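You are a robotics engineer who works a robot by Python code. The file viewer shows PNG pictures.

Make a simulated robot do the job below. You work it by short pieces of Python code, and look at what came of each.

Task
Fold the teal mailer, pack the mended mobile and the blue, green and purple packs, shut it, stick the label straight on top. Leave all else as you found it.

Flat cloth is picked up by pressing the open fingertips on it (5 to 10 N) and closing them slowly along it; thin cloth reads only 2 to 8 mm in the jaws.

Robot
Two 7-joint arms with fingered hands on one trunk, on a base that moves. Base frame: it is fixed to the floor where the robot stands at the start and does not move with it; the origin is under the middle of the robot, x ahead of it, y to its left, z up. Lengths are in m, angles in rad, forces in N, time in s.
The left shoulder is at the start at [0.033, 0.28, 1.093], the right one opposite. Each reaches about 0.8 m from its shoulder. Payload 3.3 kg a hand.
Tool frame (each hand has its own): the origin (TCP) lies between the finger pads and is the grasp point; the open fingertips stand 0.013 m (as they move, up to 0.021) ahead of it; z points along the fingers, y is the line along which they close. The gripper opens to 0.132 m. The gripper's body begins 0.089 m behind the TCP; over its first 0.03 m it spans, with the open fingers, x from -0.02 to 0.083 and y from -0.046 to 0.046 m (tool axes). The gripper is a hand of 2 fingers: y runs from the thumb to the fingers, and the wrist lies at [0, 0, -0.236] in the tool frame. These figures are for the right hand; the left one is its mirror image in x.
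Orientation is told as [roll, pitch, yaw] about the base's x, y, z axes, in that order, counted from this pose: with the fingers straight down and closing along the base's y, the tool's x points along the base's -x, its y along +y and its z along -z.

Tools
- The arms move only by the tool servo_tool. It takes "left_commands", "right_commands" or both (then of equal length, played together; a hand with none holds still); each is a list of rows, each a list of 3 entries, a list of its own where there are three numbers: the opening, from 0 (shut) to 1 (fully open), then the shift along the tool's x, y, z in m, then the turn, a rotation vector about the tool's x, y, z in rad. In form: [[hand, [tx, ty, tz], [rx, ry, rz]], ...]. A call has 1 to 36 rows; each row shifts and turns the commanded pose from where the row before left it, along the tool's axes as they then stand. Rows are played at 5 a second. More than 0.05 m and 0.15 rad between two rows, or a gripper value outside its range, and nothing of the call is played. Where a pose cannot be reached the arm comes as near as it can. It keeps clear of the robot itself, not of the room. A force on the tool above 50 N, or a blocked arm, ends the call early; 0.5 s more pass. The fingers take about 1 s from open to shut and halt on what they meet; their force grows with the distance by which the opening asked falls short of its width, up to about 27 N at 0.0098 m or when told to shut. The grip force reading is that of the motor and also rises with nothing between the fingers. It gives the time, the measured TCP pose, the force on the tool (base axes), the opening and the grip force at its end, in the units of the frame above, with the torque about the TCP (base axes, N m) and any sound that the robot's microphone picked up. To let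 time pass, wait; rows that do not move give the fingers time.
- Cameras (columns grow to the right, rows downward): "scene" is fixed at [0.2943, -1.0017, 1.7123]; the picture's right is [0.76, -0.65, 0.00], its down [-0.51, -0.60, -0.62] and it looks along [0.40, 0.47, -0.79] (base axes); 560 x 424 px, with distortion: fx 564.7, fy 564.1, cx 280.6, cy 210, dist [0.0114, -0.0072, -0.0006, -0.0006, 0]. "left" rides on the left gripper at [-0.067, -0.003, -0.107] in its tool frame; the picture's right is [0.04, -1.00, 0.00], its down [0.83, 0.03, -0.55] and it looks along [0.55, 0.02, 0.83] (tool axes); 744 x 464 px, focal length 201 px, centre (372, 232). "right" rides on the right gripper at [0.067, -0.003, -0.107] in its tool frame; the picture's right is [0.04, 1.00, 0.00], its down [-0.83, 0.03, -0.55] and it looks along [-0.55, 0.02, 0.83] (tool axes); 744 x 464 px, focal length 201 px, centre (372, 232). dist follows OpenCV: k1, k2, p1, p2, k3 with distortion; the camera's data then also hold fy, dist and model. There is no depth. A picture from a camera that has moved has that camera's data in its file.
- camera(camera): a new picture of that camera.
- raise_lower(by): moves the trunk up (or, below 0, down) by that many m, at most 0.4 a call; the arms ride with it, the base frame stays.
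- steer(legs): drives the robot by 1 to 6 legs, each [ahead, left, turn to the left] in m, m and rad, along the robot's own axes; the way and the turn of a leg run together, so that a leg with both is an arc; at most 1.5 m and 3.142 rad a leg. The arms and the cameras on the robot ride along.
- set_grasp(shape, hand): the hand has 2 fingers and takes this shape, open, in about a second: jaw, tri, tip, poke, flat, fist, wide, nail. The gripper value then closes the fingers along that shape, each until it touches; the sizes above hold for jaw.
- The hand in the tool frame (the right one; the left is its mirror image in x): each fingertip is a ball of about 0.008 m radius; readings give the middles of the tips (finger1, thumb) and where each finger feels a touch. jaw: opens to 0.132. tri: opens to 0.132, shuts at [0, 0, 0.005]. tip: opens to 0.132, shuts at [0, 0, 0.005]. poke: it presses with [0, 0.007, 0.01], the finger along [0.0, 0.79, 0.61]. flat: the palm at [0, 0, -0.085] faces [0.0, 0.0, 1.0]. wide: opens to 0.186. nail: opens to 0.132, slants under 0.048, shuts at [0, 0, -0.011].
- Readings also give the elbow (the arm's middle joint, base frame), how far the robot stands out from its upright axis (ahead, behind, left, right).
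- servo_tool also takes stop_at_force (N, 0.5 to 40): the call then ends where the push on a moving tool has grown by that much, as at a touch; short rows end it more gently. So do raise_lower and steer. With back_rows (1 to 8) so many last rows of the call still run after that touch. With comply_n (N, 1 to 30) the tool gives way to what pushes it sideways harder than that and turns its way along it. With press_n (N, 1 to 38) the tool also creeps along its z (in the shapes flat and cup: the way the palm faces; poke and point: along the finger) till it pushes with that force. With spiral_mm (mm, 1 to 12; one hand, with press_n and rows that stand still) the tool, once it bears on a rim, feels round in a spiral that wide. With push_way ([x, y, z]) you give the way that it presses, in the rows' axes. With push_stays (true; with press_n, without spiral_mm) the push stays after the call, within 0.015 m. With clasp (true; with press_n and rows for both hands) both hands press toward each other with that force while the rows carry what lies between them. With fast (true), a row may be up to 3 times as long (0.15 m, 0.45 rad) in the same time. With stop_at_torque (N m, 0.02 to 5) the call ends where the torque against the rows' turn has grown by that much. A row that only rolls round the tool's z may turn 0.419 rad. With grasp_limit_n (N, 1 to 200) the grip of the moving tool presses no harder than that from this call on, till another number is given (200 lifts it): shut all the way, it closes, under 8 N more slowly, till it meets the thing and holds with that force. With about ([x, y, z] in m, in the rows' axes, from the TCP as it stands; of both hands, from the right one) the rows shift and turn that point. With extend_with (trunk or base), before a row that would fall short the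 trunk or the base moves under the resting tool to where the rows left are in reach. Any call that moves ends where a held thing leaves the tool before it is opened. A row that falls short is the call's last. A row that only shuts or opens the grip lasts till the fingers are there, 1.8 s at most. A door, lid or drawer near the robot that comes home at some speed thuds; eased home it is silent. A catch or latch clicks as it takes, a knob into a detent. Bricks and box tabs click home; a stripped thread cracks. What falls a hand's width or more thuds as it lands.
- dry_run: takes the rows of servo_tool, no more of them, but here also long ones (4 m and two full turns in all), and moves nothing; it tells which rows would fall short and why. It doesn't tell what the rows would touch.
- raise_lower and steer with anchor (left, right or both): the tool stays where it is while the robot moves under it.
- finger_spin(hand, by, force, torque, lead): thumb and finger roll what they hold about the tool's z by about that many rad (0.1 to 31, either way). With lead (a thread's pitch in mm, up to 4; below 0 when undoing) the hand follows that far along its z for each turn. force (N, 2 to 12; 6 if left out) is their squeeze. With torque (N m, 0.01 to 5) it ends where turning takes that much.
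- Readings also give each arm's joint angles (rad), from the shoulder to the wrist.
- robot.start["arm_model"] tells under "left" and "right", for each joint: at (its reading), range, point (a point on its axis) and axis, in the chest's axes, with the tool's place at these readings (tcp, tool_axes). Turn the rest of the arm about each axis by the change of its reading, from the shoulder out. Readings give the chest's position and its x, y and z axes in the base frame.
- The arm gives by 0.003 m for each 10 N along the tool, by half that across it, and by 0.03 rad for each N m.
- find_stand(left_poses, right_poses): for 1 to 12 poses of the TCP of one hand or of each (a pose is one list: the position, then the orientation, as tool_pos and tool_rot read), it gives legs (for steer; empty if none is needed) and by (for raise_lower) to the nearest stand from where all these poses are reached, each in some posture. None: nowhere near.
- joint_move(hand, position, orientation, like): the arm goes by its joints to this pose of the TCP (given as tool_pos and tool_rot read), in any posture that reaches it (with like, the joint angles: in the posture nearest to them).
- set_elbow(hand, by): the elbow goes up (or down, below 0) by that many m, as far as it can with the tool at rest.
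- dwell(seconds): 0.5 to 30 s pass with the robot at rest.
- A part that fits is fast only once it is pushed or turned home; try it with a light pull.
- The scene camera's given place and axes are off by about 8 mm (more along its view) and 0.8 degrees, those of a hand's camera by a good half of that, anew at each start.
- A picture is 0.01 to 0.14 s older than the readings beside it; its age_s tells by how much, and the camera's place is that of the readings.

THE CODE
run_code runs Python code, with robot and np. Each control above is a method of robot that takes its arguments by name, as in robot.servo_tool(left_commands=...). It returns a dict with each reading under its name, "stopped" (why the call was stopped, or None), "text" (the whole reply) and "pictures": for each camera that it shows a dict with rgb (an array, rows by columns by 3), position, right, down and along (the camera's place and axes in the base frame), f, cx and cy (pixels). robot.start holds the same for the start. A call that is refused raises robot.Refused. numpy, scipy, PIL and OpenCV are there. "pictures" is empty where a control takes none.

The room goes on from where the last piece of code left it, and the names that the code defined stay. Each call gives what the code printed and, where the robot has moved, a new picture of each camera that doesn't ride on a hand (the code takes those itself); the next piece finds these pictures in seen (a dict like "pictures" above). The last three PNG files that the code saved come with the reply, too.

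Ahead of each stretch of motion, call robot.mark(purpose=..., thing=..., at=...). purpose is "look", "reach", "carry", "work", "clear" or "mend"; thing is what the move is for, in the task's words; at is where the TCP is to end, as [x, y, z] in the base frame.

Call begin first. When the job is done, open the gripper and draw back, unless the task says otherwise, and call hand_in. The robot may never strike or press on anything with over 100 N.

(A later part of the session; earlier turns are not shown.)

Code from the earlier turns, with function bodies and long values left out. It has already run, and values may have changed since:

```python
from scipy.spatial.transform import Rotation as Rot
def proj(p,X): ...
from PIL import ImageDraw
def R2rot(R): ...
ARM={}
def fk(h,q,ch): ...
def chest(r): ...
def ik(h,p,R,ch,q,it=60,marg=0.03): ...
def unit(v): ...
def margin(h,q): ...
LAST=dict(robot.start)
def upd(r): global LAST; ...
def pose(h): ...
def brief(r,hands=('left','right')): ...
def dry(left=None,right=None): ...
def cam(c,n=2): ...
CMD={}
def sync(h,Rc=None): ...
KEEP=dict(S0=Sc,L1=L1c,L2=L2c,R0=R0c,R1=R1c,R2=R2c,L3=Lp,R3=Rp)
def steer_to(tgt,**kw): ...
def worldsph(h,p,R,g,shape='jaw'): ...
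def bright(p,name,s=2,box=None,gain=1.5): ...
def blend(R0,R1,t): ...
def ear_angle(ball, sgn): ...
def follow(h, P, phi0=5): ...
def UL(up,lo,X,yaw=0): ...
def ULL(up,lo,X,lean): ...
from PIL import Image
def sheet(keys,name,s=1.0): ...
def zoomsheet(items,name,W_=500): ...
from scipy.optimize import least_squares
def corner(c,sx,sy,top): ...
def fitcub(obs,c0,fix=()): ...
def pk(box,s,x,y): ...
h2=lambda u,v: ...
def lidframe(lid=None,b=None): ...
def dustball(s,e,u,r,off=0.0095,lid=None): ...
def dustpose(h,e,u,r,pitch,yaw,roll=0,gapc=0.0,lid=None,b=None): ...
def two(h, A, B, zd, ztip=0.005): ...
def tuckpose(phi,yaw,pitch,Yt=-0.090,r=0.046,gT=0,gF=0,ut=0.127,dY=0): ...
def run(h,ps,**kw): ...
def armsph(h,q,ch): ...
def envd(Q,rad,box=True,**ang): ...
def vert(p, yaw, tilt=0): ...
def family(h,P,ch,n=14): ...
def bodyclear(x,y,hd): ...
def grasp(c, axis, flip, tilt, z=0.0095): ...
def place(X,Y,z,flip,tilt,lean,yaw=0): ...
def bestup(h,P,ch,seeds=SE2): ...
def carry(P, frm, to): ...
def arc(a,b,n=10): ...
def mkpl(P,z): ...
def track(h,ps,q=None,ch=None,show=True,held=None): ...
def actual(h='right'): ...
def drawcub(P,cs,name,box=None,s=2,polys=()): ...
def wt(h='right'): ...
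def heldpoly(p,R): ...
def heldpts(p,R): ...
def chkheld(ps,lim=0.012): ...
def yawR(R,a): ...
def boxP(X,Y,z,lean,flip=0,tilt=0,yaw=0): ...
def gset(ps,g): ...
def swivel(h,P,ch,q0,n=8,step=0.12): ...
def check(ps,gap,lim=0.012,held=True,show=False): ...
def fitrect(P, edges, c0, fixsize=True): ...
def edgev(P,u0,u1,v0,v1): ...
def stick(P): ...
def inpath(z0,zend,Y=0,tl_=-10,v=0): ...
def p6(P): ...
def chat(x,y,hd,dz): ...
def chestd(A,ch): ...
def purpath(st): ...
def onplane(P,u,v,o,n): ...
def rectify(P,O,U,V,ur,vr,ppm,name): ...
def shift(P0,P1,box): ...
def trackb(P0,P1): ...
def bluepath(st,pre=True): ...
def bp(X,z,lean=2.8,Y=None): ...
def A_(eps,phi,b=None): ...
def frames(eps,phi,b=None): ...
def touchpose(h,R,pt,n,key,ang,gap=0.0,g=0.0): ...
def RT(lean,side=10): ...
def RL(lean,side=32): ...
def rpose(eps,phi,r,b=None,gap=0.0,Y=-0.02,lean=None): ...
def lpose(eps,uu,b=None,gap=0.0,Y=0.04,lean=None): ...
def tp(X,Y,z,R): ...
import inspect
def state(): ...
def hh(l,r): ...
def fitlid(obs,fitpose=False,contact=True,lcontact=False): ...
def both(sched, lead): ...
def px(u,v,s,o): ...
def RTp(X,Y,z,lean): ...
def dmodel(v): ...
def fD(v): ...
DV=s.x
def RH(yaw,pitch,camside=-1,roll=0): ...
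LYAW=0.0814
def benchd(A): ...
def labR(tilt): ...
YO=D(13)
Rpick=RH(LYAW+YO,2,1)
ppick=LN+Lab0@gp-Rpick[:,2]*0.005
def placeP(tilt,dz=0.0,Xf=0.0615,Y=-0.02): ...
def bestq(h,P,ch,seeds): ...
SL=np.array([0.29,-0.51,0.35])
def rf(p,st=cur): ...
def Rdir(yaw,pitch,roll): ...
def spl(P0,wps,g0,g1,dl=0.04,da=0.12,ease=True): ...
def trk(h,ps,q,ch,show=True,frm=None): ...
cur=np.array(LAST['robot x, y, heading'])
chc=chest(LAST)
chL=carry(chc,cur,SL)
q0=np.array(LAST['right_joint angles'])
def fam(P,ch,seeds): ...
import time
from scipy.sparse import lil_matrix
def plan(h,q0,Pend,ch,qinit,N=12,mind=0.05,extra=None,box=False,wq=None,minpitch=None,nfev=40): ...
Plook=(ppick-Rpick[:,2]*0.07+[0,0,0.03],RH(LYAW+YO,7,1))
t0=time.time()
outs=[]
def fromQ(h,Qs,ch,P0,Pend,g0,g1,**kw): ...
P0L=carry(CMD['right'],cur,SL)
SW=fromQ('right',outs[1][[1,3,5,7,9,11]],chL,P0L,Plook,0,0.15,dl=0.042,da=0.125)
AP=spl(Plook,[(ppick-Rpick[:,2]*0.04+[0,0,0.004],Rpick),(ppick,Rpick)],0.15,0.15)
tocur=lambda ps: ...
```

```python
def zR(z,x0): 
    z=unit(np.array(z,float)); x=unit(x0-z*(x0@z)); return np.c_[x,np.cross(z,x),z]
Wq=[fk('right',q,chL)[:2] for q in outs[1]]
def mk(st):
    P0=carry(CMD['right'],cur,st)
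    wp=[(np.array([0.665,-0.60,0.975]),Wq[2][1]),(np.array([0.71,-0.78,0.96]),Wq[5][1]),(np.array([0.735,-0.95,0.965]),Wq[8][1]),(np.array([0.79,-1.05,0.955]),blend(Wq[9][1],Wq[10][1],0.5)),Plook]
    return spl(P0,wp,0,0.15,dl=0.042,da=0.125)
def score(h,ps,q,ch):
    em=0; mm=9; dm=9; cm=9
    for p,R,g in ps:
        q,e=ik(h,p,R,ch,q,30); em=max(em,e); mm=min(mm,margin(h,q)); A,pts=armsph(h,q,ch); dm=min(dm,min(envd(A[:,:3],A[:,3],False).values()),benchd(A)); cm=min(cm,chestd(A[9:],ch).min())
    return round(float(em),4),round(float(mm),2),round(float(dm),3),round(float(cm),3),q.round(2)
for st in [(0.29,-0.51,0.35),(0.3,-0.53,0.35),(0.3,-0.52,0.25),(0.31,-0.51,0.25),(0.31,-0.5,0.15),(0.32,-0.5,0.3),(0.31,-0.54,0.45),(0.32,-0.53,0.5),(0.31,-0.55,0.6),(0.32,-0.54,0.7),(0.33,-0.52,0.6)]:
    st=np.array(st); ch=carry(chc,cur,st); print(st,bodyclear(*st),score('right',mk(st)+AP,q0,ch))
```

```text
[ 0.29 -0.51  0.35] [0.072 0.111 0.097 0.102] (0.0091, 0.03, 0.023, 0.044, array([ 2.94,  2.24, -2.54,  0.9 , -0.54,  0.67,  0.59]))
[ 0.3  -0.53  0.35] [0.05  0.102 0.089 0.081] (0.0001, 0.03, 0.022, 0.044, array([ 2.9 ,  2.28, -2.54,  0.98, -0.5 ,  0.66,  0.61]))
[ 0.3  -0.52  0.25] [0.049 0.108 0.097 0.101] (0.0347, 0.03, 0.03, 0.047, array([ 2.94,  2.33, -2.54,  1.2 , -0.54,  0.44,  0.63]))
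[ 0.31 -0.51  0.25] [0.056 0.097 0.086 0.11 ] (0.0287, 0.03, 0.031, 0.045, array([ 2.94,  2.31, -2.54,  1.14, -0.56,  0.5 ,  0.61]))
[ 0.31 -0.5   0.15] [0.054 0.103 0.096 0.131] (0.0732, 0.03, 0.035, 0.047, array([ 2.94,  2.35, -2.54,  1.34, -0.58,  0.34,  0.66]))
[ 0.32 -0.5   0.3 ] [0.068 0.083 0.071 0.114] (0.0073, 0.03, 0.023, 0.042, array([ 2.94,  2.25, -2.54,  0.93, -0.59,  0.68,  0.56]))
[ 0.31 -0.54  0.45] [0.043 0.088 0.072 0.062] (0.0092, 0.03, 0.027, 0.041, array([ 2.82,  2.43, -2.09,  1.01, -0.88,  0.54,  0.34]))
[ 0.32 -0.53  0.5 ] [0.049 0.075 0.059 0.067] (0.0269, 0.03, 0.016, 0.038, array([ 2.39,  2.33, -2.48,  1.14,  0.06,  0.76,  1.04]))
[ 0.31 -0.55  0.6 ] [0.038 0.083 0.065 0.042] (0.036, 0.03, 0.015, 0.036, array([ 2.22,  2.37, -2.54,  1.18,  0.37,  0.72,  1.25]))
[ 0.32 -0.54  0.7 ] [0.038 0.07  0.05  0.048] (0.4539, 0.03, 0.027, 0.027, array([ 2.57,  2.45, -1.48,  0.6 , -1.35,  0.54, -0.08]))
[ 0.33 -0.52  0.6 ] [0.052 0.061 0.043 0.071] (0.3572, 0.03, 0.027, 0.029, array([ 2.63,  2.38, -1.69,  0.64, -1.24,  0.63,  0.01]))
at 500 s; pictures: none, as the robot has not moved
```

```python
Pl2=(np.array([0.78,-1.09,0.96]),RH(LYAW+YO,12,1)); PE=carry(Pl2,SL,cur); print(PE[0].round(3))
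for qi in ([-0.8,0.8,1.1,1.3,-0.6,0.6,0.9],[-0.5,0.8,1.3,1.2,-1.1,0.5,0.5],[-1.0,1.0,0.8,1.3,0,0.7,1.2]):
    qe,e=ik('right',*PE,chc,qi,80); print(qe.round(2),e)
for t in np.linspace(0,1,11):
    q=q0+(qe-q0)*t; p,R,pts,ax=fk('right',q,chc); A,_=armsph('right',q,chc); Q,rad,N=worldsph('right',p,R,0.1,'jaw')
    print(round(t,1),p.round(3),R[:,2].round(2),pts[3].round(2),{k:round(float(v),3) for k,v in envd(np.vstack([A[:,:3],Q]),np.r_[A[:,3],rad]).items()})
t0=time.time()
qe,e=ik('right',*PE,chc,[-0.8,0.8,1.1,1.3,-0.6,0.6,0.9],80)
def ex(p,R,last): return [max(0,0.96-p[2])*15]
Qs,c=plan('right',q0,PE,chc,qe,N=16,mind=0.07,extra=ex,wq=np.array([1.2,1.2,1.2,1.2,0.8,0.8,0.8]),nfev=30); print(c,time.time()-t0)
for q in Qs:
    p,R,pts,ax=fk('right',q,chc); print('  ',q.round(2),p.round(3),R[:,2].round(2),pts[3].round(2))
QsA=Qs
```

```text
[ 0.606 -0.812  0.96 ]
[-0.96  0.78  1.21  1.39 -0.64  0.64  0.85] 1.8966044597199165e-05
[-0.64  0.76  1.41  1.26 -1.16  0.44  0.54] 7.593199205305155e-05
[-1.12  0.81  1.11  1.43 -0.33  0.69  1.04] 0.00015023305970785067
0.0 [ 0.505 -0.165  0.995] [ 0.11  0.17 -0.98] [ 0.53 -0.41  1.34] {'card': 0.338, 'wall': 0.51, 'table': 0.16, 'box': 0.089}
0.1 [ 0.428 -0.092  1.019] [-0.27  0.43 -0.86] [ 0.57 -0.42  1.25] {'card': 0.274, 'wall': 0.482, 'table': 0.19, 'box': 0.144}
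0.2 [ 0.407 -0.048  1.084] [-0.52  0.66 -0.55] [ 0.58 -0.44  1.17] {'card': 0.233, 'wall': 0.475, 'table': 0.252, 'box': 0.198}
0.3 [ 0.454 -0.04   1.145] [-0.53  0.83 -0.17] [ 0.57 -0.46  1.08] {'card': 0.203, 'wall': 0.442, 'table': 0.182, 'box': 0.202}
0.4 [ 0.548 -0.073  1.164] [-0.33  0.93  0.16] [ 0.53 -0.49  1.01] {'card': 0.2, 'wall': 0.418, 'table': 0.115, 'box': 0.172}
0.5 [ 0.65  -0.151  1.126] [0.   0.94 0.33] [ 0.47 -0.53  0.96] {'card': 0.137, 'wall': 0.403, 'table': 0.082, 'box': 0.137}
0.6 [ 0.719 -0.269  1.049] [0.37 0.87 0.33] [ 0.39 -0.57  0.93] {'card': 0.098, 'wall': 0.364, 'table': 0.087, 'box': 0.106}
0.7 [ 0.736 -0.413  0.965] [0.67 0.72 0.21] [ 0.32 -0.61  0.94] {'card': 0.078, 'wall': 0.361, 'table': 0.036, 'box': 0.161}
0.8 [ 0.706 -0.566  0.912] [0.85 0.52 0.04] [ 0.25 -0.64  0.97] {'card': 0.039, 'wall': 0.405, 'table': 0.032, 'box': 0.302}
0.9 [ 0.652 -0.705  0.911] [ 0.94  0.32 -0.11] [ 0.21 -0.67  1.02] {'card': 0.094, 'wall': 0.47, 'table': 0.042, 'box': 0.346}
1.0 [ 0.606 -0.812  0.96 ] [ 0.97  0.16 -0.21] [ 0.18 -0.69  1.09] {'card': 0.166, 'wall': 0.524, 'table': 0.093, 'box': 0.346}
1.583976096552422 28.411025524139404
   [ 2.02  0.45 -1.56  2.23 -1.22  0.22  2.16] [ 0.532 -0.183  0.99 ] [ 0.05  0.31 -0.95] [ 0.56 -0.48  1.28]
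   [ 1.82  0.69 -1.43  2.24 -1.23  0.17  1.98] [ 0.558 -0.204  0.983] [ 0.02  0.44 -0.9 ] [ 0.56 -0.54  1.23]
   [ 1.6   0.88 -1.26  2.23 -1.22  0.15  1.81] [ 0.583 -0.229  0.977] [ 0.03  0.55 -0.83] [ 0.54 -0.59  1.18]
   [ 1.36  1.02 -1.04  2.19 -1.22  0.15  1.65] [ 0.605 -0.26   0.971] [ 0.07  0.63 -0.78] [ 0.51 -0.63  1.14]
   [ 1.11  1.12 -0.8   2.14 -1.22  0.17  1.52] [ 0.626 -0.293  0.967] [ 0.11  0.67 -0.73] [ 0.48 -0.65  1.12]
   [ 0.87  1.18 -0.55  2.07 -1.22  0.21  1.4 ] [ 0.646 -0.328  0.965] [ 0.17  0.7  -0.7 ] [ 0.45 -0.67  1.11]
   [ 0.62  1.22 -0.29  1.99 -1.22  0.24  1.29] [ 0.663 -0.365  0.963] [ 0.23  0.71 -0.66] [ 0.43 -0.68  1.1 ]
   [ 0.38  1.23 -0.04  1.9  -1.22  0.27  1.19] [ 0.679 -0.403  0.961] [ 0.29  0.72 -0.63] [ 0.41 -0.69  1.09]
   [ 0.15  1.22  0.21  1.81 -1.22  0.31  1.09] [ 0.691 -0.444  0.96 ] [ 0.37  0.72 -0.59] [ 0.38 -0.69  1.08]
   [-0.06  1.18  0.46  1.73 -1.22  0.34  0.99] [ 0.699 -0.487  0.96 ] [ 0.45  0.71 -0.54] [ 0.36 -0.69  1.07]
   [-0.24  1.12  0.69  1.65 -1.22  0.37  0.9 ] [ 0.699 -0.535  0.96 ] [ 0.55  0.68 -0.48] [ 0.34 -0.7   1.06]
   [-0.38  1.05  0.88  1.58 -1.22  0.39  0.81] [ 0.694 -0.588  0.96 ] [ 0.65  0.63 -0.42] [ 0.31 -0.69  1.05]
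   [-0.49  0.97  1.05  1.51 -1.21  0.41  0.74] [ 0.681 -0.643  0.96 ] [ 0.76  0.54 -0.37] [ 0.28 -0.69  1.04]
   [-0.58  0.9   1.18  1.44 -1.17  0.43  0.68] [ 0.663 -0.7    0.962] [ 0.85  0.43 -0.31] [ 0.26 -0.69  1.03]
   [-0.65  0.84  1.29  1.37 -1.12  0.46  0.64] [ 0.64  -0.756  0.966] [ 0.92  0.3  -0.26] [ 0.24 -0.68  1.03]
   [-0.71  0.76  1.37  1.29 -1.06  0.49  0.6 ] [ 0.606 -0.812  0.96 ] [ 0.97  0.16 -0.21] [ 0.21 -0.67  1.03]
at 500 s; pictures: none, as the robot has not moved
```

```python
SW=fromQ('right',QsA[1::2],chc,CMD['right'],PE,0,0.15,dl=0.04,da=0.12)
AP=spl(Pl2,[(ppick-Rpick[:,2]*0.05+[0,0,0.008],Rpick),(ppick,Rpick)],0.15,0.15)
print(len(SW),len(AP)); q=q0
for i,(p,R,g) in enumerate(SW+tocur(AP)):
    q,e=ik('right',p,R,chc,q,30)
    if i%2==0: print(i,q.round(2),round(e,4))
print(q.round(2))
r=dry(right=SW+tocur(AP))
def jl(qa,qb,ch,h='right',n=20):
    o={}; zs=[]; dev=0; pa=fk(h,qa,ch)[0]; pb=fk(h,qb,ch)[0]
    for t in np.linspace(0,1,n+1):
        q=qa+(qb-qa)*t; p,R,pts,ax=fk(h,q,ch); A,_=armsph(h,q,ch); Q,rad,N=worldsph(h,p,R,0.1,'jaw'); AA=np.vstack([A,np.c_[Q,rad]])
        d=envd(AA[:,:3],AA[:,3]); d['bench']=benchd(AA); d['chest']=chestd(AA[9:],ch).min()
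        QL,rl,_=worldsph('left',*pose('left'),0.03,'jaw'); AL,_=armsph('left',np.array(LAST['left_joint angles']),ch); LL_=np.vstack([AL,np.c_[QL,rl]])
        d['left']=(np.linalg.norm(AA[:,None,:3]-LL_[None,:,:3],axis=2)-AA[:,3,None]-LL_[None,:,3]).min()
        for k,v in d.items(): o[k]=min(o.get(k,9),round(float(v),3))
        u=unit(pb-pa); s=np.clip((p-pa)@u,0,np.linalg.norm(pb-pa)); dev=max(dev,np.linalg.norm(p-pa-s*u)); zs.append(p[2])
    return o,round(dev,3),round(min(zs),3),round(max(zs),3)
print(jl(q0,QsA[-1],chc)); print(jl(q0,QsA[6],chc),jl(QsA[6],QsA[-1],chc)); print(jl(q0,QsA[8],chc),jl(QsA[8],QsA[-1],chc))
```

```text
22 7
0 [ 2.19  0.26 -1.68  2.22 -1.14  0.27  2.29] 0.0
2 [ 2.08  0.56 -1.71  2.25 -1.04  0.2   2.09] 0.0001
4 [ 1.94  0.93 -1.75  2.23 -0.9   0.18  1.81] 0.0001
6 [ 1.85  1.23 -1.79  2.15 -0.78  0.24  1.57] 0.0
8 [ 1.82  1.42 -1.82  2.03 -0.72  0.35  1.4 ] 0.0
10 [ 1.78  1.58 -1.85  1.89 -0.64  0.45  1.28] 0.0
12 [ 1.75  1.73 -1.9   1.78 -0.51  0.55  1.21] 0.0
14 [ 1.76  1.89 -1.97  1.69 -0.36  0.62  1.19] 0.0
16 [ 1.8   2.04 -2.04  1.62 -0.25  0.66  1.18] 0.0
18 [ 1.85  2.17 -2.08  1.54 -0.17  0.68  1.17] 0.0
20 [ 1.9   2.28 -2.1   1.46 -0.12  0.7   1.16] 0.0
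22 [ 1.97  2.28 -2.15  1.41 -0.1   0.7   1.15] 0.0
24 [ 2.31  2.22 -2.43  1.22 -0.03  0.75  1.08] 0.0001
26 [ 2.79  2.23 -2.54  0.94 -0.41  0.78  0.71] 0.0001
28 [ 2.94  2.24 -2.54  0.9  -0.54  0.67  0.59] 0.0091
[ 2.94  2.24 -2.54  0.9  -0.54  0.67  0.59]
DRY 29 right hand would fall short: row 29 (row 29: joint 1, 3 at its end (1 is at the shoulder); short by 0.013 m and 0.0 rad; another posture of the arm reaches the last pose; with extend_with the robot looks for a place from which the rows are in reach)
right fingertips at the last pose, as now bent (base frame): [[0.762, -0.788, 0.895], [0.76, -0.788, 0.886]]
({'card': 0.032, 'wall': 0.342, 'table': 0.061, 'box': 0.089, 'bench': 0.034, 'chest': 0.036, 'left': 0.076}, np.float64(0.229), np.float64(0.931), np.float64(1.17))
({'card': 0.156, 'wall': 0.43, 'table': 0.121, 'box': 0.082, 'bench': 0.172, 'chest': 0.036, 'left': 0.062}, np.float64(0.068), np.float64(0.963), np.float64(1.037)) ({'card': 0.045, 'wall': 0.374, 'table': 0.087, 'box': 0.123, 'bench': 0.053, 'chest': 0.226, 'left': 0.276}, np.float64(0.088), np.float64(0.954), np.float64(0.984))
({'card': 0.104, 'wall': 0.408, 'table': 0.116, 'box': 0.089, 'bench': 0.148, 'chest': 0.036, 'left': 0.062}, np.float64(0.099), np.float64(0.96), np.float64(1.062)) ({'card': 0.052, 'wall': 0.387, 'table': 0.091, 'box': 0.194, 'bench': 0.053, 'chest': 0.274, 'left': 0.362}, np.float64(0.057), np.float64(0.957), np.float64(0.97))
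at 500 s; pictures: scene
```

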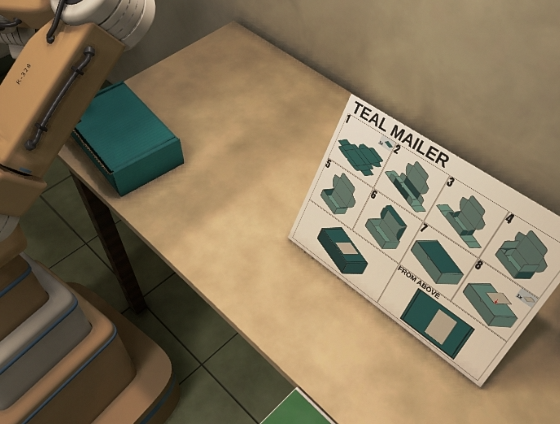

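```python
K=7; qK=QsA[K]; PK=fk('right',qK,chc)[:2]; print(jl(q0,qK,chc))
SW2=fromQ('right',QsA[[9,11,13,15]],chc,PK,PE,0,0.15,dl=0.04,da=0.12)
q=trk('right',SW2,qK,chc); q=trk('right',AP,q,chL)
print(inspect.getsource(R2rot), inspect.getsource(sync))
for s in arc(cur,SL,8):
    P=carry(PE,cur,s); Q,rad,N=worldsph('right',*P,0.2,'jaw'); print(s.round(3),{k:round(float(v),3) for k,v in envd(Q,rad).items() if v<0.15},round(benchd(np.c_[Q,rad]),3))
```

```text
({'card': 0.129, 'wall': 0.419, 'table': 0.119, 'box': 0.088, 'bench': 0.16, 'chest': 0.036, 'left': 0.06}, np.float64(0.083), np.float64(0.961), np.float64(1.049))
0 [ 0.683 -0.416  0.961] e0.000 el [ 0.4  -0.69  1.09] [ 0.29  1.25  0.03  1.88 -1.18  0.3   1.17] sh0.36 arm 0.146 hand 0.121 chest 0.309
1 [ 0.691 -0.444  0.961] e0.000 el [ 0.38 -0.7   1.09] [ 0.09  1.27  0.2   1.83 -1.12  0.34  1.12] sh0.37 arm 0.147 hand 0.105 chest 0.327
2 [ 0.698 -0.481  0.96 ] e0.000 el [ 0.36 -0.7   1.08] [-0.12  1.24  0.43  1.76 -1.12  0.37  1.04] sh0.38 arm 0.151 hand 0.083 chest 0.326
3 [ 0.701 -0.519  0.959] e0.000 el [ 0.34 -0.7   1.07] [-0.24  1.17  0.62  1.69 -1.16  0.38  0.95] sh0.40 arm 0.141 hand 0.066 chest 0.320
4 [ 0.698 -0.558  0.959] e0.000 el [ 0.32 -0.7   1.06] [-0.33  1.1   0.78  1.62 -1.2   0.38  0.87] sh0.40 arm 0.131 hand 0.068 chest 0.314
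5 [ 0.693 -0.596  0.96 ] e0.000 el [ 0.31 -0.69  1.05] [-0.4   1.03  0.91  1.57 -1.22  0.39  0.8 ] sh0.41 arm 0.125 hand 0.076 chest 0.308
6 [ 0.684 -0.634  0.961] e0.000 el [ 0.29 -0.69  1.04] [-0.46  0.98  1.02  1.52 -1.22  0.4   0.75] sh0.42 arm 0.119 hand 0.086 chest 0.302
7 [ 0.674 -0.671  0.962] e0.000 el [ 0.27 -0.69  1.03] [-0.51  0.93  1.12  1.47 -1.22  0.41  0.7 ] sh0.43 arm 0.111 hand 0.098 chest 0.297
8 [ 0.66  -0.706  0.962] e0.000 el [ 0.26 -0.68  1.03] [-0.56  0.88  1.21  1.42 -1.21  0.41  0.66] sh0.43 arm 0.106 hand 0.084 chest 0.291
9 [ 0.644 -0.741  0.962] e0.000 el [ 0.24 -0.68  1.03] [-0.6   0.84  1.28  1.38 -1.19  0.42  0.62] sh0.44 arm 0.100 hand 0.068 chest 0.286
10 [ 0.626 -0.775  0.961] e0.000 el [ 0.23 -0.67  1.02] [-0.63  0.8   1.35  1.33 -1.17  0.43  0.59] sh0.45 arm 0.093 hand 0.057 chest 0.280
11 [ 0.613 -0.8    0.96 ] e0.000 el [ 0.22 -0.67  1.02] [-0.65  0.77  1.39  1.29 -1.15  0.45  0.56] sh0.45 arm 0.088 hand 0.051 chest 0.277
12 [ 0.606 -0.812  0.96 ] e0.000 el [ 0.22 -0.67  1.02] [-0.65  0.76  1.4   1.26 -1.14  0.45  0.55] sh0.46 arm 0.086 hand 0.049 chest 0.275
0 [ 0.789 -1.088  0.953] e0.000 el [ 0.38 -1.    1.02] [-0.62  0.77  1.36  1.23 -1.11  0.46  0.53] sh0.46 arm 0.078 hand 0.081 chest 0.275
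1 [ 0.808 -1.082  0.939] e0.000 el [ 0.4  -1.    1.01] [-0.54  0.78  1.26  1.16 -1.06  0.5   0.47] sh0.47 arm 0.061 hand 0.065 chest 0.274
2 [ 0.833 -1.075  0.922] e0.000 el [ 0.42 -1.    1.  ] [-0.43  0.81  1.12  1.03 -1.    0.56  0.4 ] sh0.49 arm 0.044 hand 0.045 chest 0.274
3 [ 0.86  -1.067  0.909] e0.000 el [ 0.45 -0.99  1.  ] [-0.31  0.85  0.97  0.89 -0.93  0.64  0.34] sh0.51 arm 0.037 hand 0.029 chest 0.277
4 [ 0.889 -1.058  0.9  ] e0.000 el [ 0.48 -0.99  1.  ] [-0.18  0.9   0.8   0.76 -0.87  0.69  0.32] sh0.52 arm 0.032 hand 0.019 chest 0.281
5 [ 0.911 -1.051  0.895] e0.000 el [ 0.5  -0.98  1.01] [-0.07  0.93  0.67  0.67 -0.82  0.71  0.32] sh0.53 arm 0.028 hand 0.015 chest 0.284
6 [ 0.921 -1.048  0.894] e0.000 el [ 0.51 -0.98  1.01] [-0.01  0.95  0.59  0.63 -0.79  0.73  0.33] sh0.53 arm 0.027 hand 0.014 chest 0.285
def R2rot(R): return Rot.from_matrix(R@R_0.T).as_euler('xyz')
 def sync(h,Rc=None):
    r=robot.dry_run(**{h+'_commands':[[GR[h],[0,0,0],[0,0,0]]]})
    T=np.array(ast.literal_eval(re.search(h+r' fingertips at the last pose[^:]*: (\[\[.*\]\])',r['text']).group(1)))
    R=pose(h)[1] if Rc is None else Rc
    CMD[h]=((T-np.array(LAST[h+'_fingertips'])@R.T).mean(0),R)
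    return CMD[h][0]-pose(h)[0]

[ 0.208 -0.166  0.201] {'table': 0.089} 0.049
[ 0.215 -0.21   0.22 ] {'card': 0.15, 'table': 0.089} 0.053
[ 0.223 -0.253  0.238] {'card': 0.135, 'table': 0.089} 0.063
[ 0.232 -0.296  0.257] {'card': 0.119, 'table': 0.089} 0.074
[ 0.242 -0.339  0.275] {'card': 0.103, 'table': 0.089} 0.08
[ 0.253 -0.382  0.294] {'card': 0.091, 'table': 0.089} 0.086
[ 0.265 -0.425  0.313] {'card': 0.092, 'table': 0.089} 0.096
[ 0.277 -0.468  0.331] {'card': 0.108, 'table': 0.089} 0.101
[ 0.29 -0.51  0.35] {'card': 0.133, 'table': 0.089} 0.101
at 500 s; pictures: none, as the robot has not moved
```

```python
Sp=cam('scene'); Lp=cam('left')
bright(Sp,'s.png',8,(240,370,360,424)); 
Image.fromarray(KEEP['Lc2']['rgb']).crop((0,0,260,300)).resize((1040,1200),Image.BICUBIC).save('l.png')
Image.fromarray(KEEP['R16']['rgb']).crop((340,0,744,200)).resize((1212,600),Image.BICUBIC).save('r.png')
```

```text
at 500 s; pictures: s.png, l.png, r.png
```

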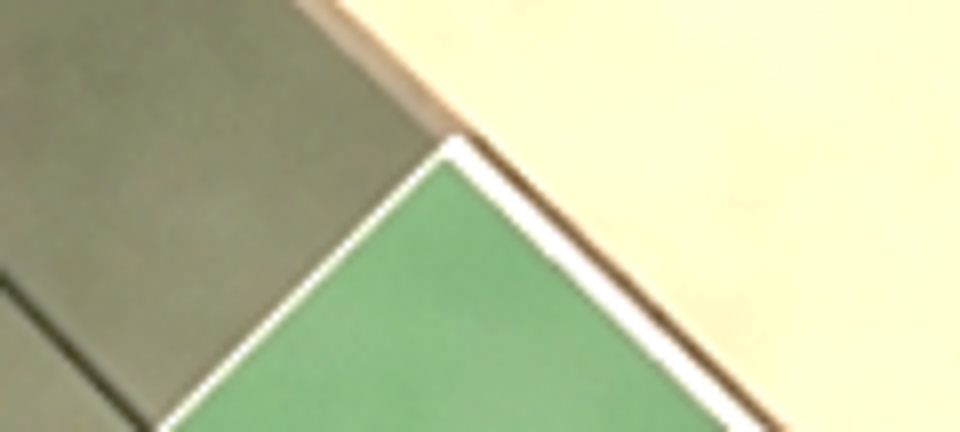

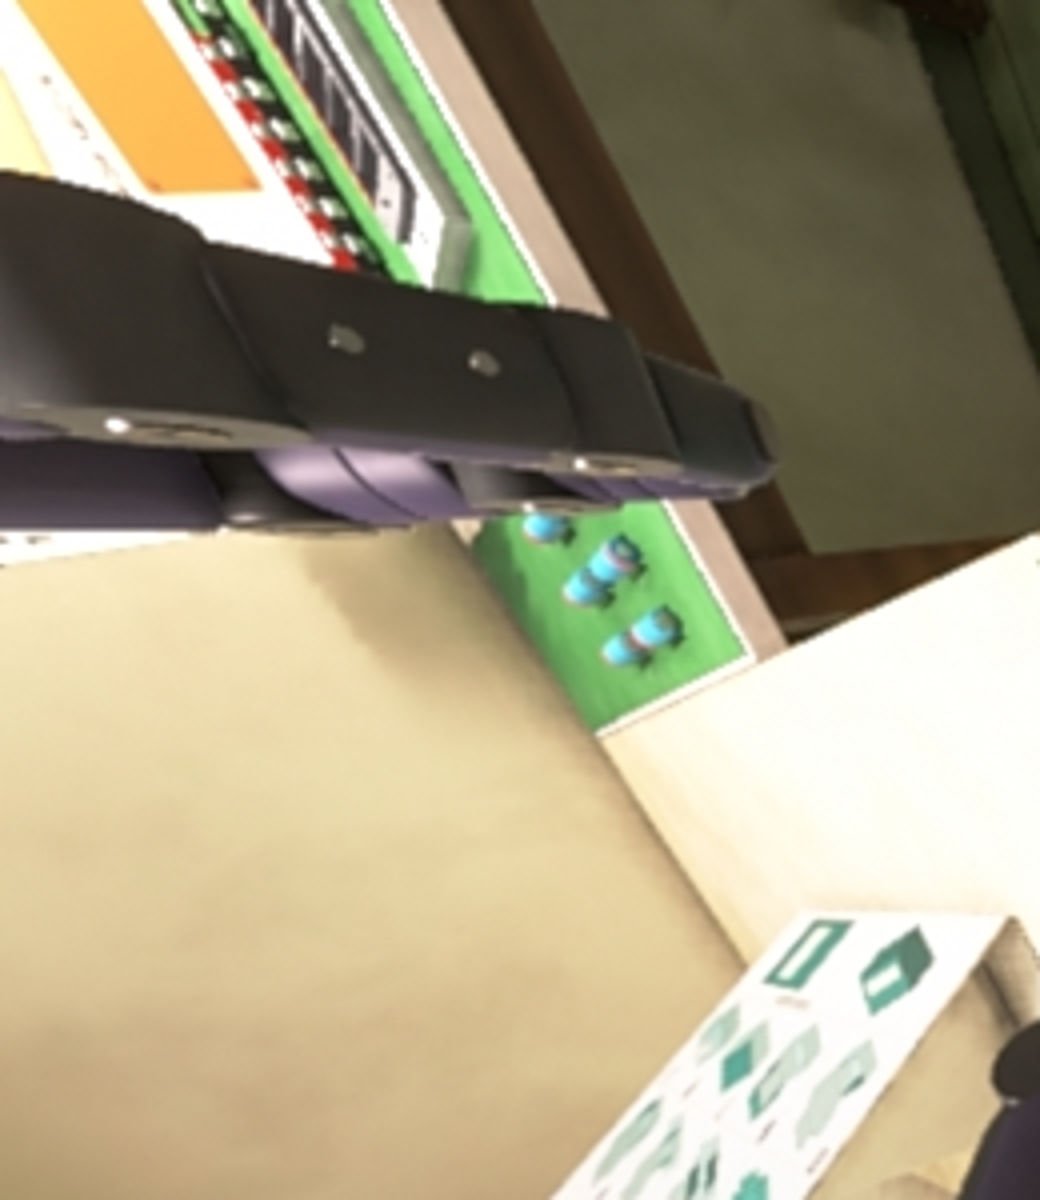

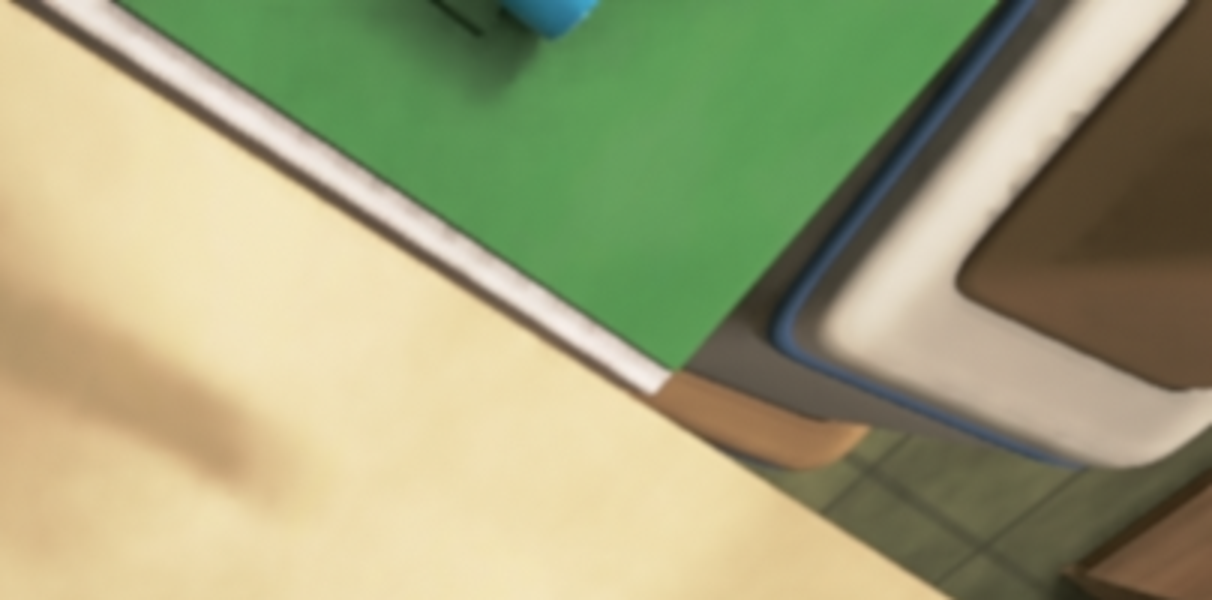

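```python
robot.mark(purpose='reach',thing='label',at=[float(x) for x in ppick])
try:
    r=upd(robot.joint_move(hand='right',position=[float(x) for x in PK[0]],orientation=[float(x) for x in R2rot(PK[1])],like=[float(x) for x in qK]))
    brief(r); sync('right',PK[1]); q=np.array(LAST['right_joint angles']); print(q-qK, chest(LAST)[0])
    if np.abs(q-qK).max()<0.45 and not r['stopped']:
        SW2=fromQ('right',QsA[[9,11,13,15]],chc,CMD['right'],PE,0,0.15,dl=0.04,da=0.12)
        print(score('right',SW2+tocur(AP),q,chest(LAST))); d=dry(right=SW2+tocur(AP))
        if 'every row' in d['text']: r=run('right',SW2)
except robot.Refused as e: print('refused',e)
```

```text
t 503.5 stopped: None
  left [0.5933, -0.0564, 0.9585] [0.556, -0.058, 2.978] F [0.1, -0.7, 0.0] gap 0.0036 g 0.1 q [ 1.86  0.25 -1.8   1.4  -1.    0.68  1.  ]
  right [0.6791, -0.4033, 0.9608] [0.893, 0.1, -0.465] F [1.0, 0.7, -0.1] gap 0.0 g 27.1 q [ 0.36  1.24 -0.02  1.93 -1.2   0.27  1.21]
[-0.0227  0.0071  0.0201  0.028   0.0136 -0.0022  0.0204] [ 0.2187 -0.161   1.1697]
(0.0002, 0.24, -0.013, 0.273, array([-0.01,  0.94,  0.61,  0.64, -0.8 ,  0.71,  0.33]))
DRY 20 every row is in reach
right fingertips at the last pose, as now bent (base frame): [[0.757, -0.79, 0.898], [0.755, -0.791, 0.889]]
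t 507.1 stopped: None
  right [0.606, -0.8123, 0.959] [1.358, 0.0, -1.408] F [0.9, -0.3, -0.9] gap 0.0271 g 0.0 q [-0.67  0.75  1.41  1.3  -1.13  0.45  0.58]
  > right joints allow a turn about the tool's z of: [2.618, -4.014]
  err right [ 0.     -0.0001 -0.001 ] 0.005 tips [array([ 0.037 , -0.6811,  0.1576]), array([ 0.0276, -0.6833,  0.1139])]
at 507 s; pictures: scene
```

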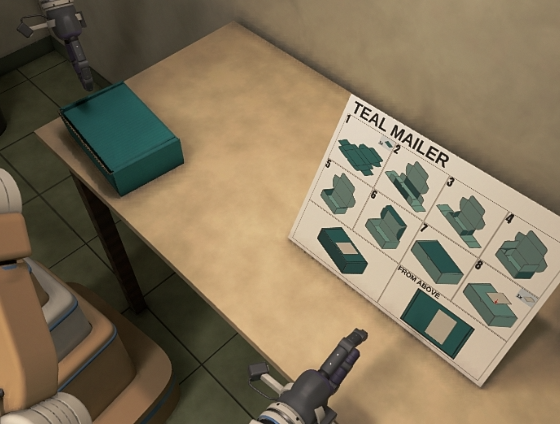

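```python
KEEP['Sc3']=cam('scene')
robot.mark(purpose='reach',thing='label',at=[float(x) for x in Pl2[0]])
r=steer_to(SL)
Rp=cam('right'); KEEP['R19']=Rp
def drawD(P,name,box=None,s=2,v=None,extra=None):
    M=dmodel(DV if v is None else v); box=box or (0,0,744,464); im=Image.fromarray(P['rgb']).crop(box); im=im.resize((im.width*s,im.height*s),Image.BICUBIC); d=ImageDraw.Draw(im)
    for L,c in ((['Lnr','Lnl','Lfl','Lfr','Lnr'],(255,0,0)),(['nrb','nlb','nlt','nrt','nrb'],(0,255,0)),(['nrt','frt','flt','nlt'],(0,255,0))):
        d.line([tuple((proj(P,M[k])[0]-box[:2]+.5)*s) for k in L],fill=c)
    im.save(name)
drawD(Rp,'r.png')
```

```text
t 509.9 stopped: None
  left [0.6585, -0.3471, 0.9578] [0.555, -0.058, 3.131] F [-0.2, 0.2, 0.4] gap 0.0036 g 0.0 q [ 1.86  0.24 -1.8   1.39 -1.01  0.68  0.99]
  right [0.7853, -1.0935, 0.9591] [1.358, 0.001, -1.254] F [0.1, 0.5, -0.1] gap 0.0271 g 0.1 q [-0.68  0.76  1.41  1.3  -1.13  0.46  0.58]
[0.2901, -0.5111, 0.356] [0.3029, -0.5105, 1.1678]
at 510 s; pictures: scene, r.png
```

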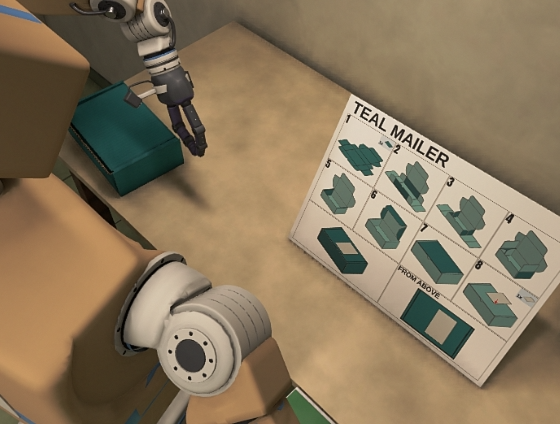

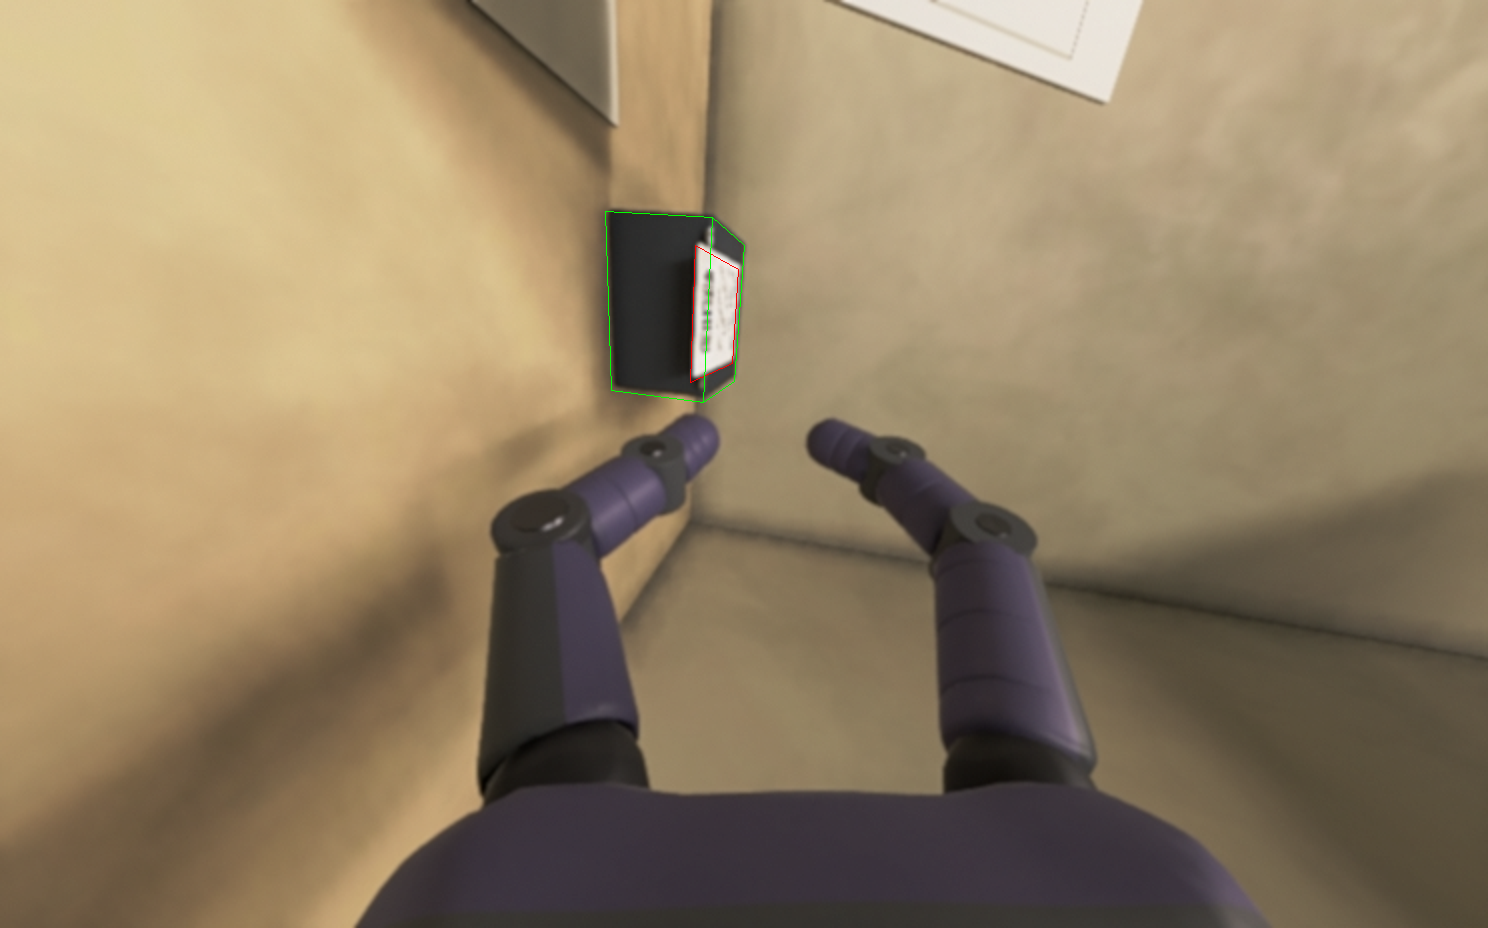

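```python
AP1=spl(CMD['right'],[(ppick-Rpick[:,2]*0.09+[0,0,0.022],blend(Rpick,CMD['right'][1],0.35)),(ppick-Rpick[:,2]*0.046+[0,0,0.005],Rpick)],0.15,0.15,dl=0.03)
q=trk('right',AP1,np.array(LAST['right_joint angles']),chest(LAST))
robot.mark(purpose='reach',thing='label',at=[float(x) for x in ppick])
r=run('right',AP1)
Rp=cam('right'); KEEP['R20']=Rp; drawD(Rp,'r.png'); drawD(Rp,'r2.png',(290,80,470,280),6); Image.fromarray(Rp['rgb']).crop((290,80,470,280)).resize((1080,1200),Image.BICUBIC).save('r3.png')
```

```text
0 [ 0.791 -1.091  0.953] e0.000 el [ 0.38 -1.01  1.01] [-0.64  0.76  1.37  1.27 -1.1   0.46  0.56] sh0.46 arm 0.075 hand 0.081 chest 0.273
1 [ 0.806 -1.085  0.94 ] e0.000 el [ 0.4  -1.01  1.  ] [-0.57  0.76  1.29  1.22 -1.06  0.48  0.51] sh0.47 arm 0.063 hand 0.066 chest 0.271
2 [ 0.827 -1.078  0.924] e0.000 el [ 0.41 -1.    1.  ] [-0.48  0.77  1.18  1.13 -1.    0.52  0.45] sh0.48 arm 0.047 hand 0.048 chest 0.269
3 [ 0.85  -1.07   0.911] e0.000 el [ 0.43 -1.    0.99] [-0.39  0.79  1.06  1.03 -0.95  0.56  0.39] sh0.49 arm 0.041 hand 0.033 chest 0.269
4 [ 0.869 -1.064  0.904] e0.000 el [ 0.45 -0.99  0.99] [-0.31  0.82  0.97  0.95 -0.91  0.6   0.36] sh0.50 arm 0.032 hand 0.024 chest 0.271
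5 [ 0.877 -1.062  0.9  ] e0.000 el [ 0.46 -0.99  0.99] [-0.27  0.83  0.92  0.9  -0.89  0.62  0.34] sh0.51 arm 0.030 hand 0.020 chest 0.272
t 511.6 stopped: None
  right [0.8785, -1.0639, 0.9013] [1.536, -0.004, -1.263] F [-0.6, 0.2, 0.8] gap 0.0272 g 0.0 q [-0.28  0.83  0.92  0.91 -0.88  0.63  0.35]
  > right joints allow a turn about the tool's z of: [3.316, -5.411]
  err right [ 0.001  -0.0023  0.0008] 0.004 tips [array([ 0.3145, -0.9222,  0.1014]), array([ 0.3131, -0.9232,  0.0567])]
at 512 s; pictures: scene, r.png, r2.png, r3.png
```

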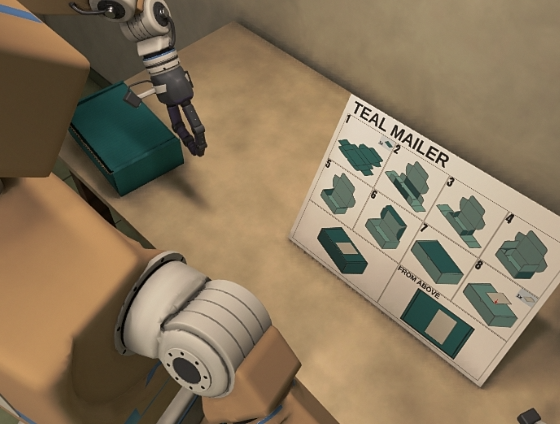

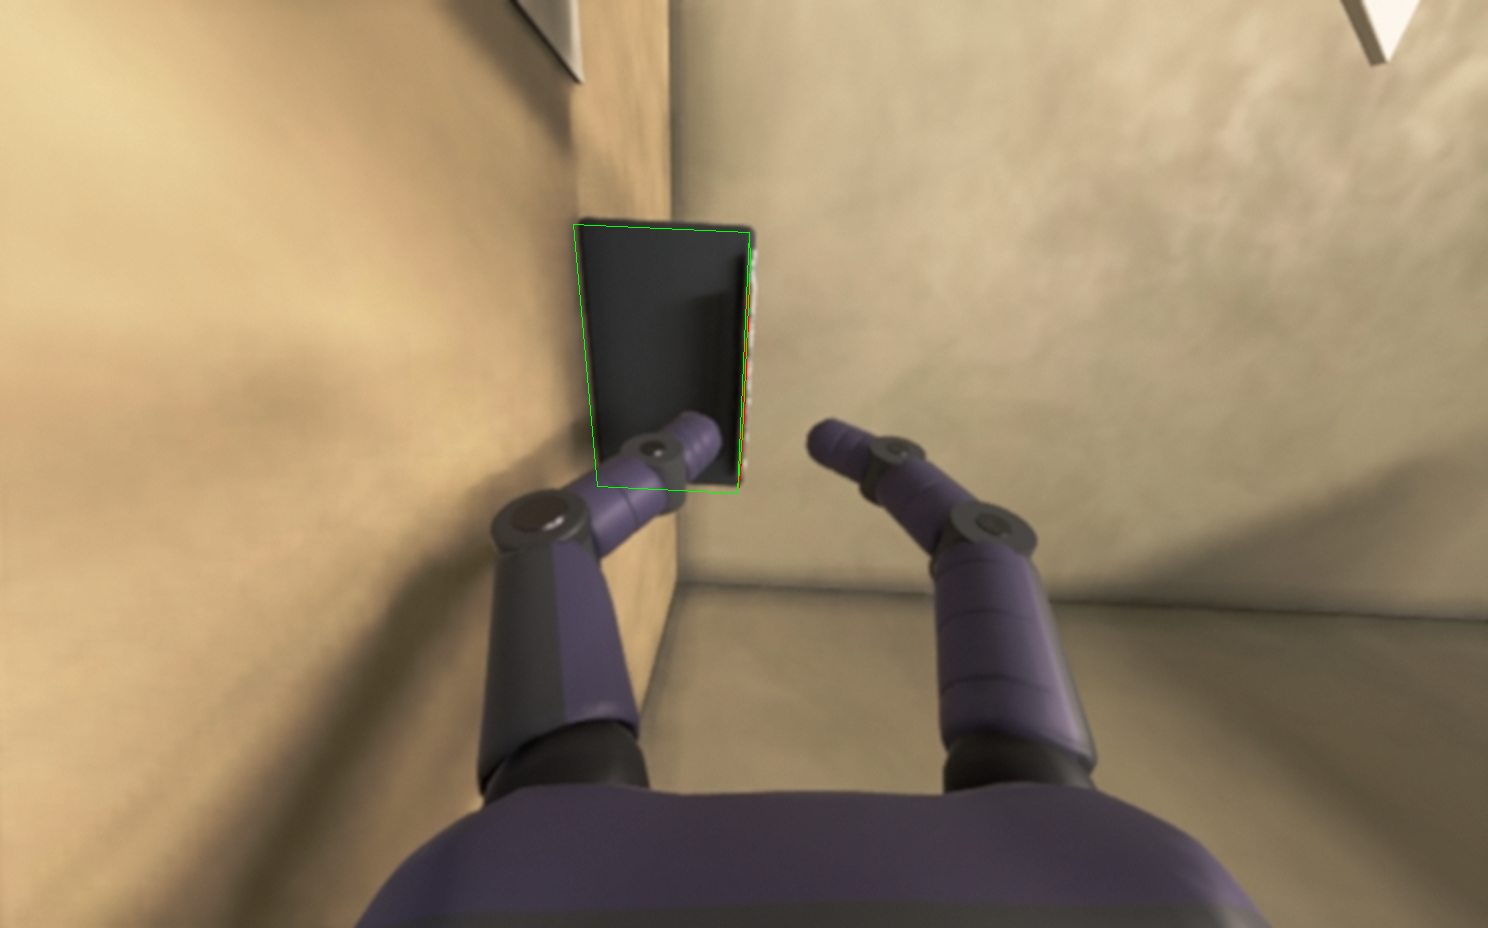

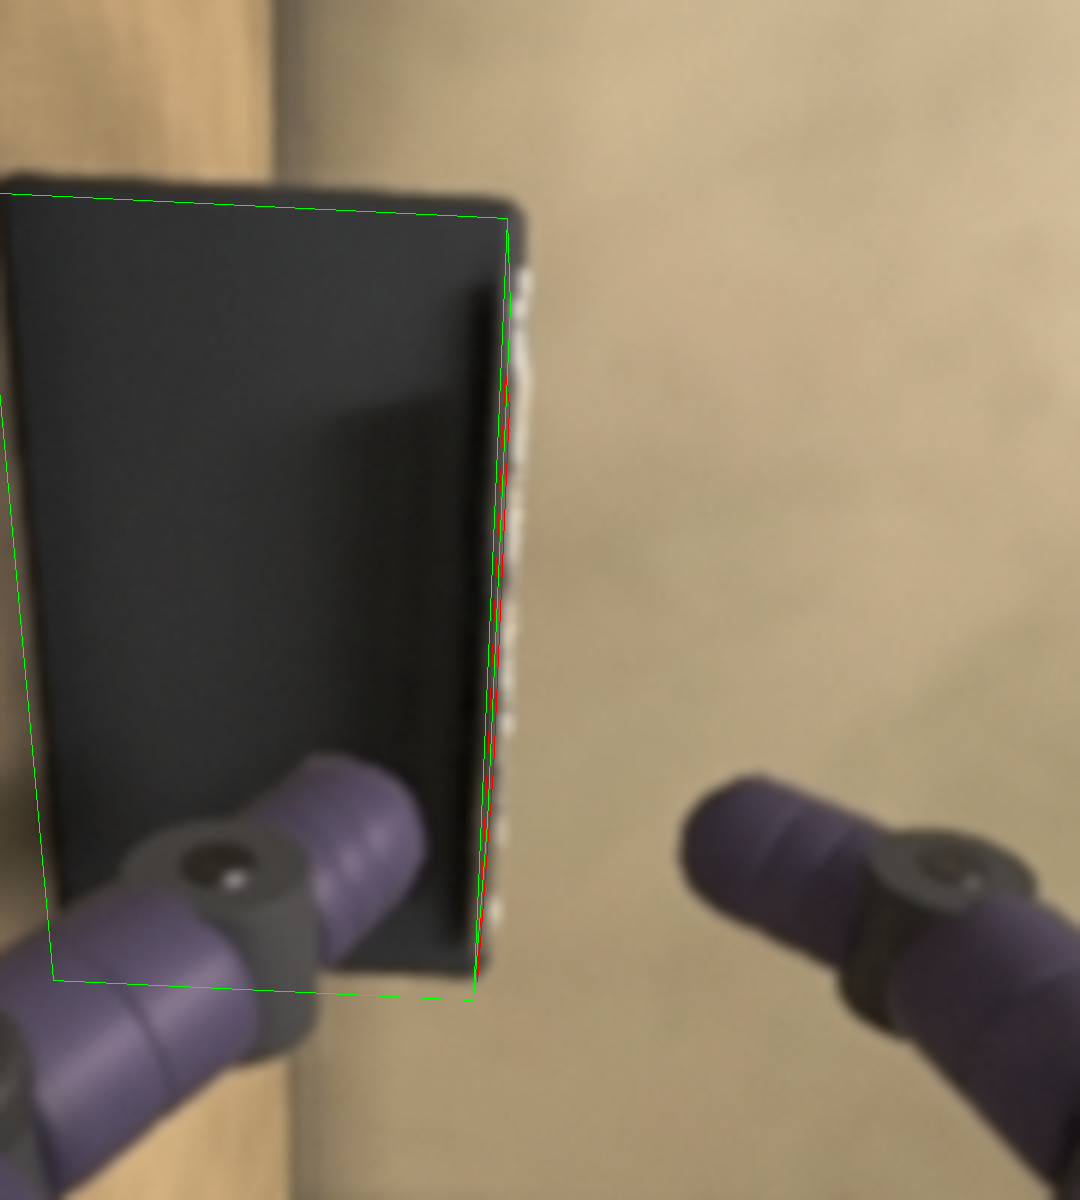

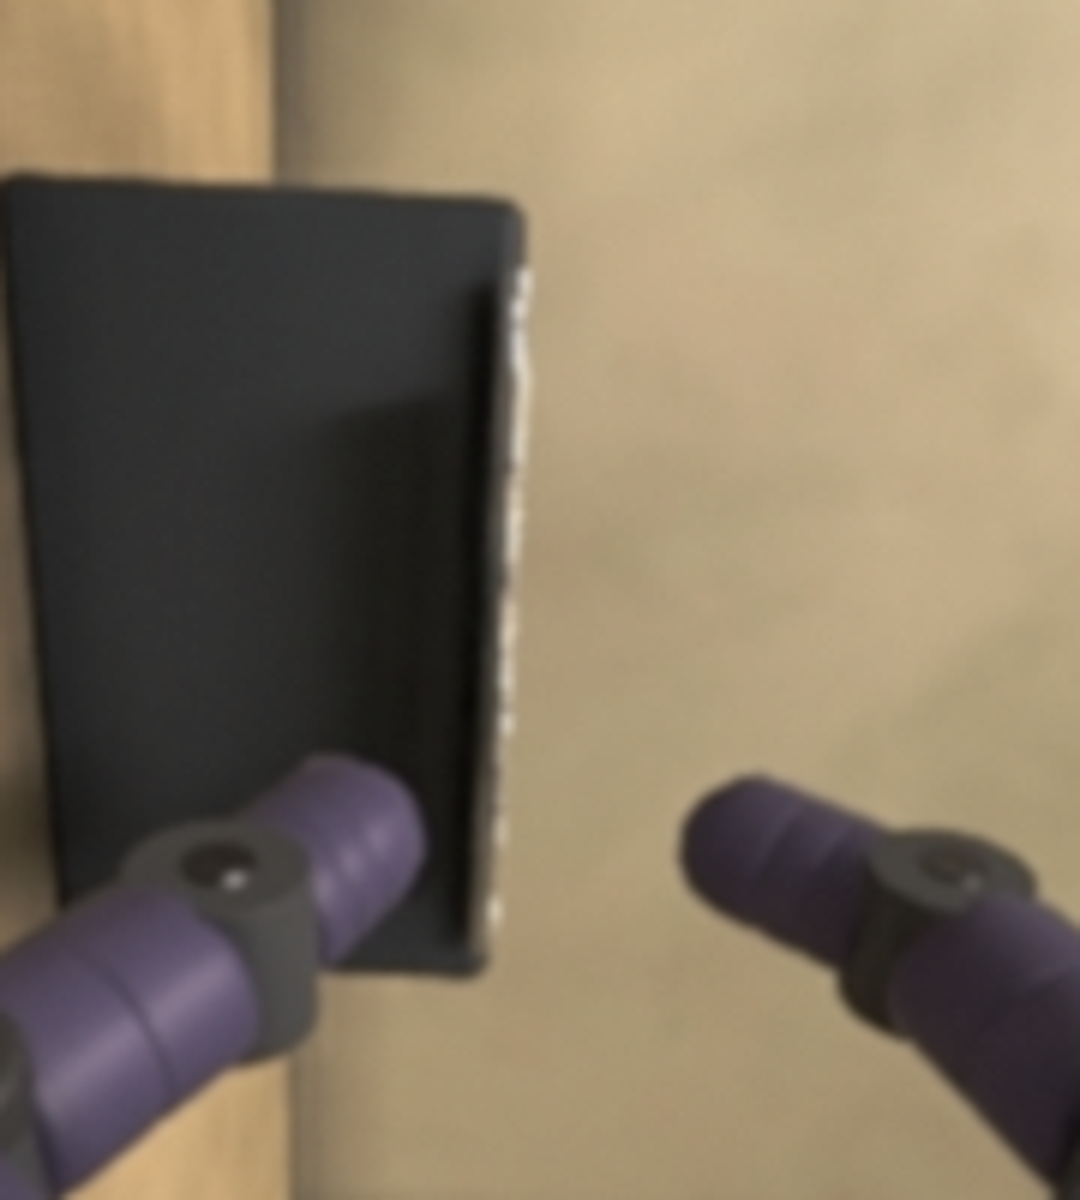

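```python
P19,P20=KEEP['R19'],KEEP['R20']; o20=(290,80)
p,R=pose('right'); print([proj(P20,p+R@np.array(t)).round(1) for t in LAST['right_fingertips']],LAST['right_fingertips'])
Image.fromarray(P19['rgb']).crop((295,95,385,210)).resize((900,1150),Image.BICUBIC).save('r.png')
```

```text
[array([[414.4, 225.3]]), array([[346.7, 224. ]])] [[0.0004, 0.0224, 0.0057], [0.0001, -0.0223, 0.0055]]
at 512 s; pictures: r.png
```

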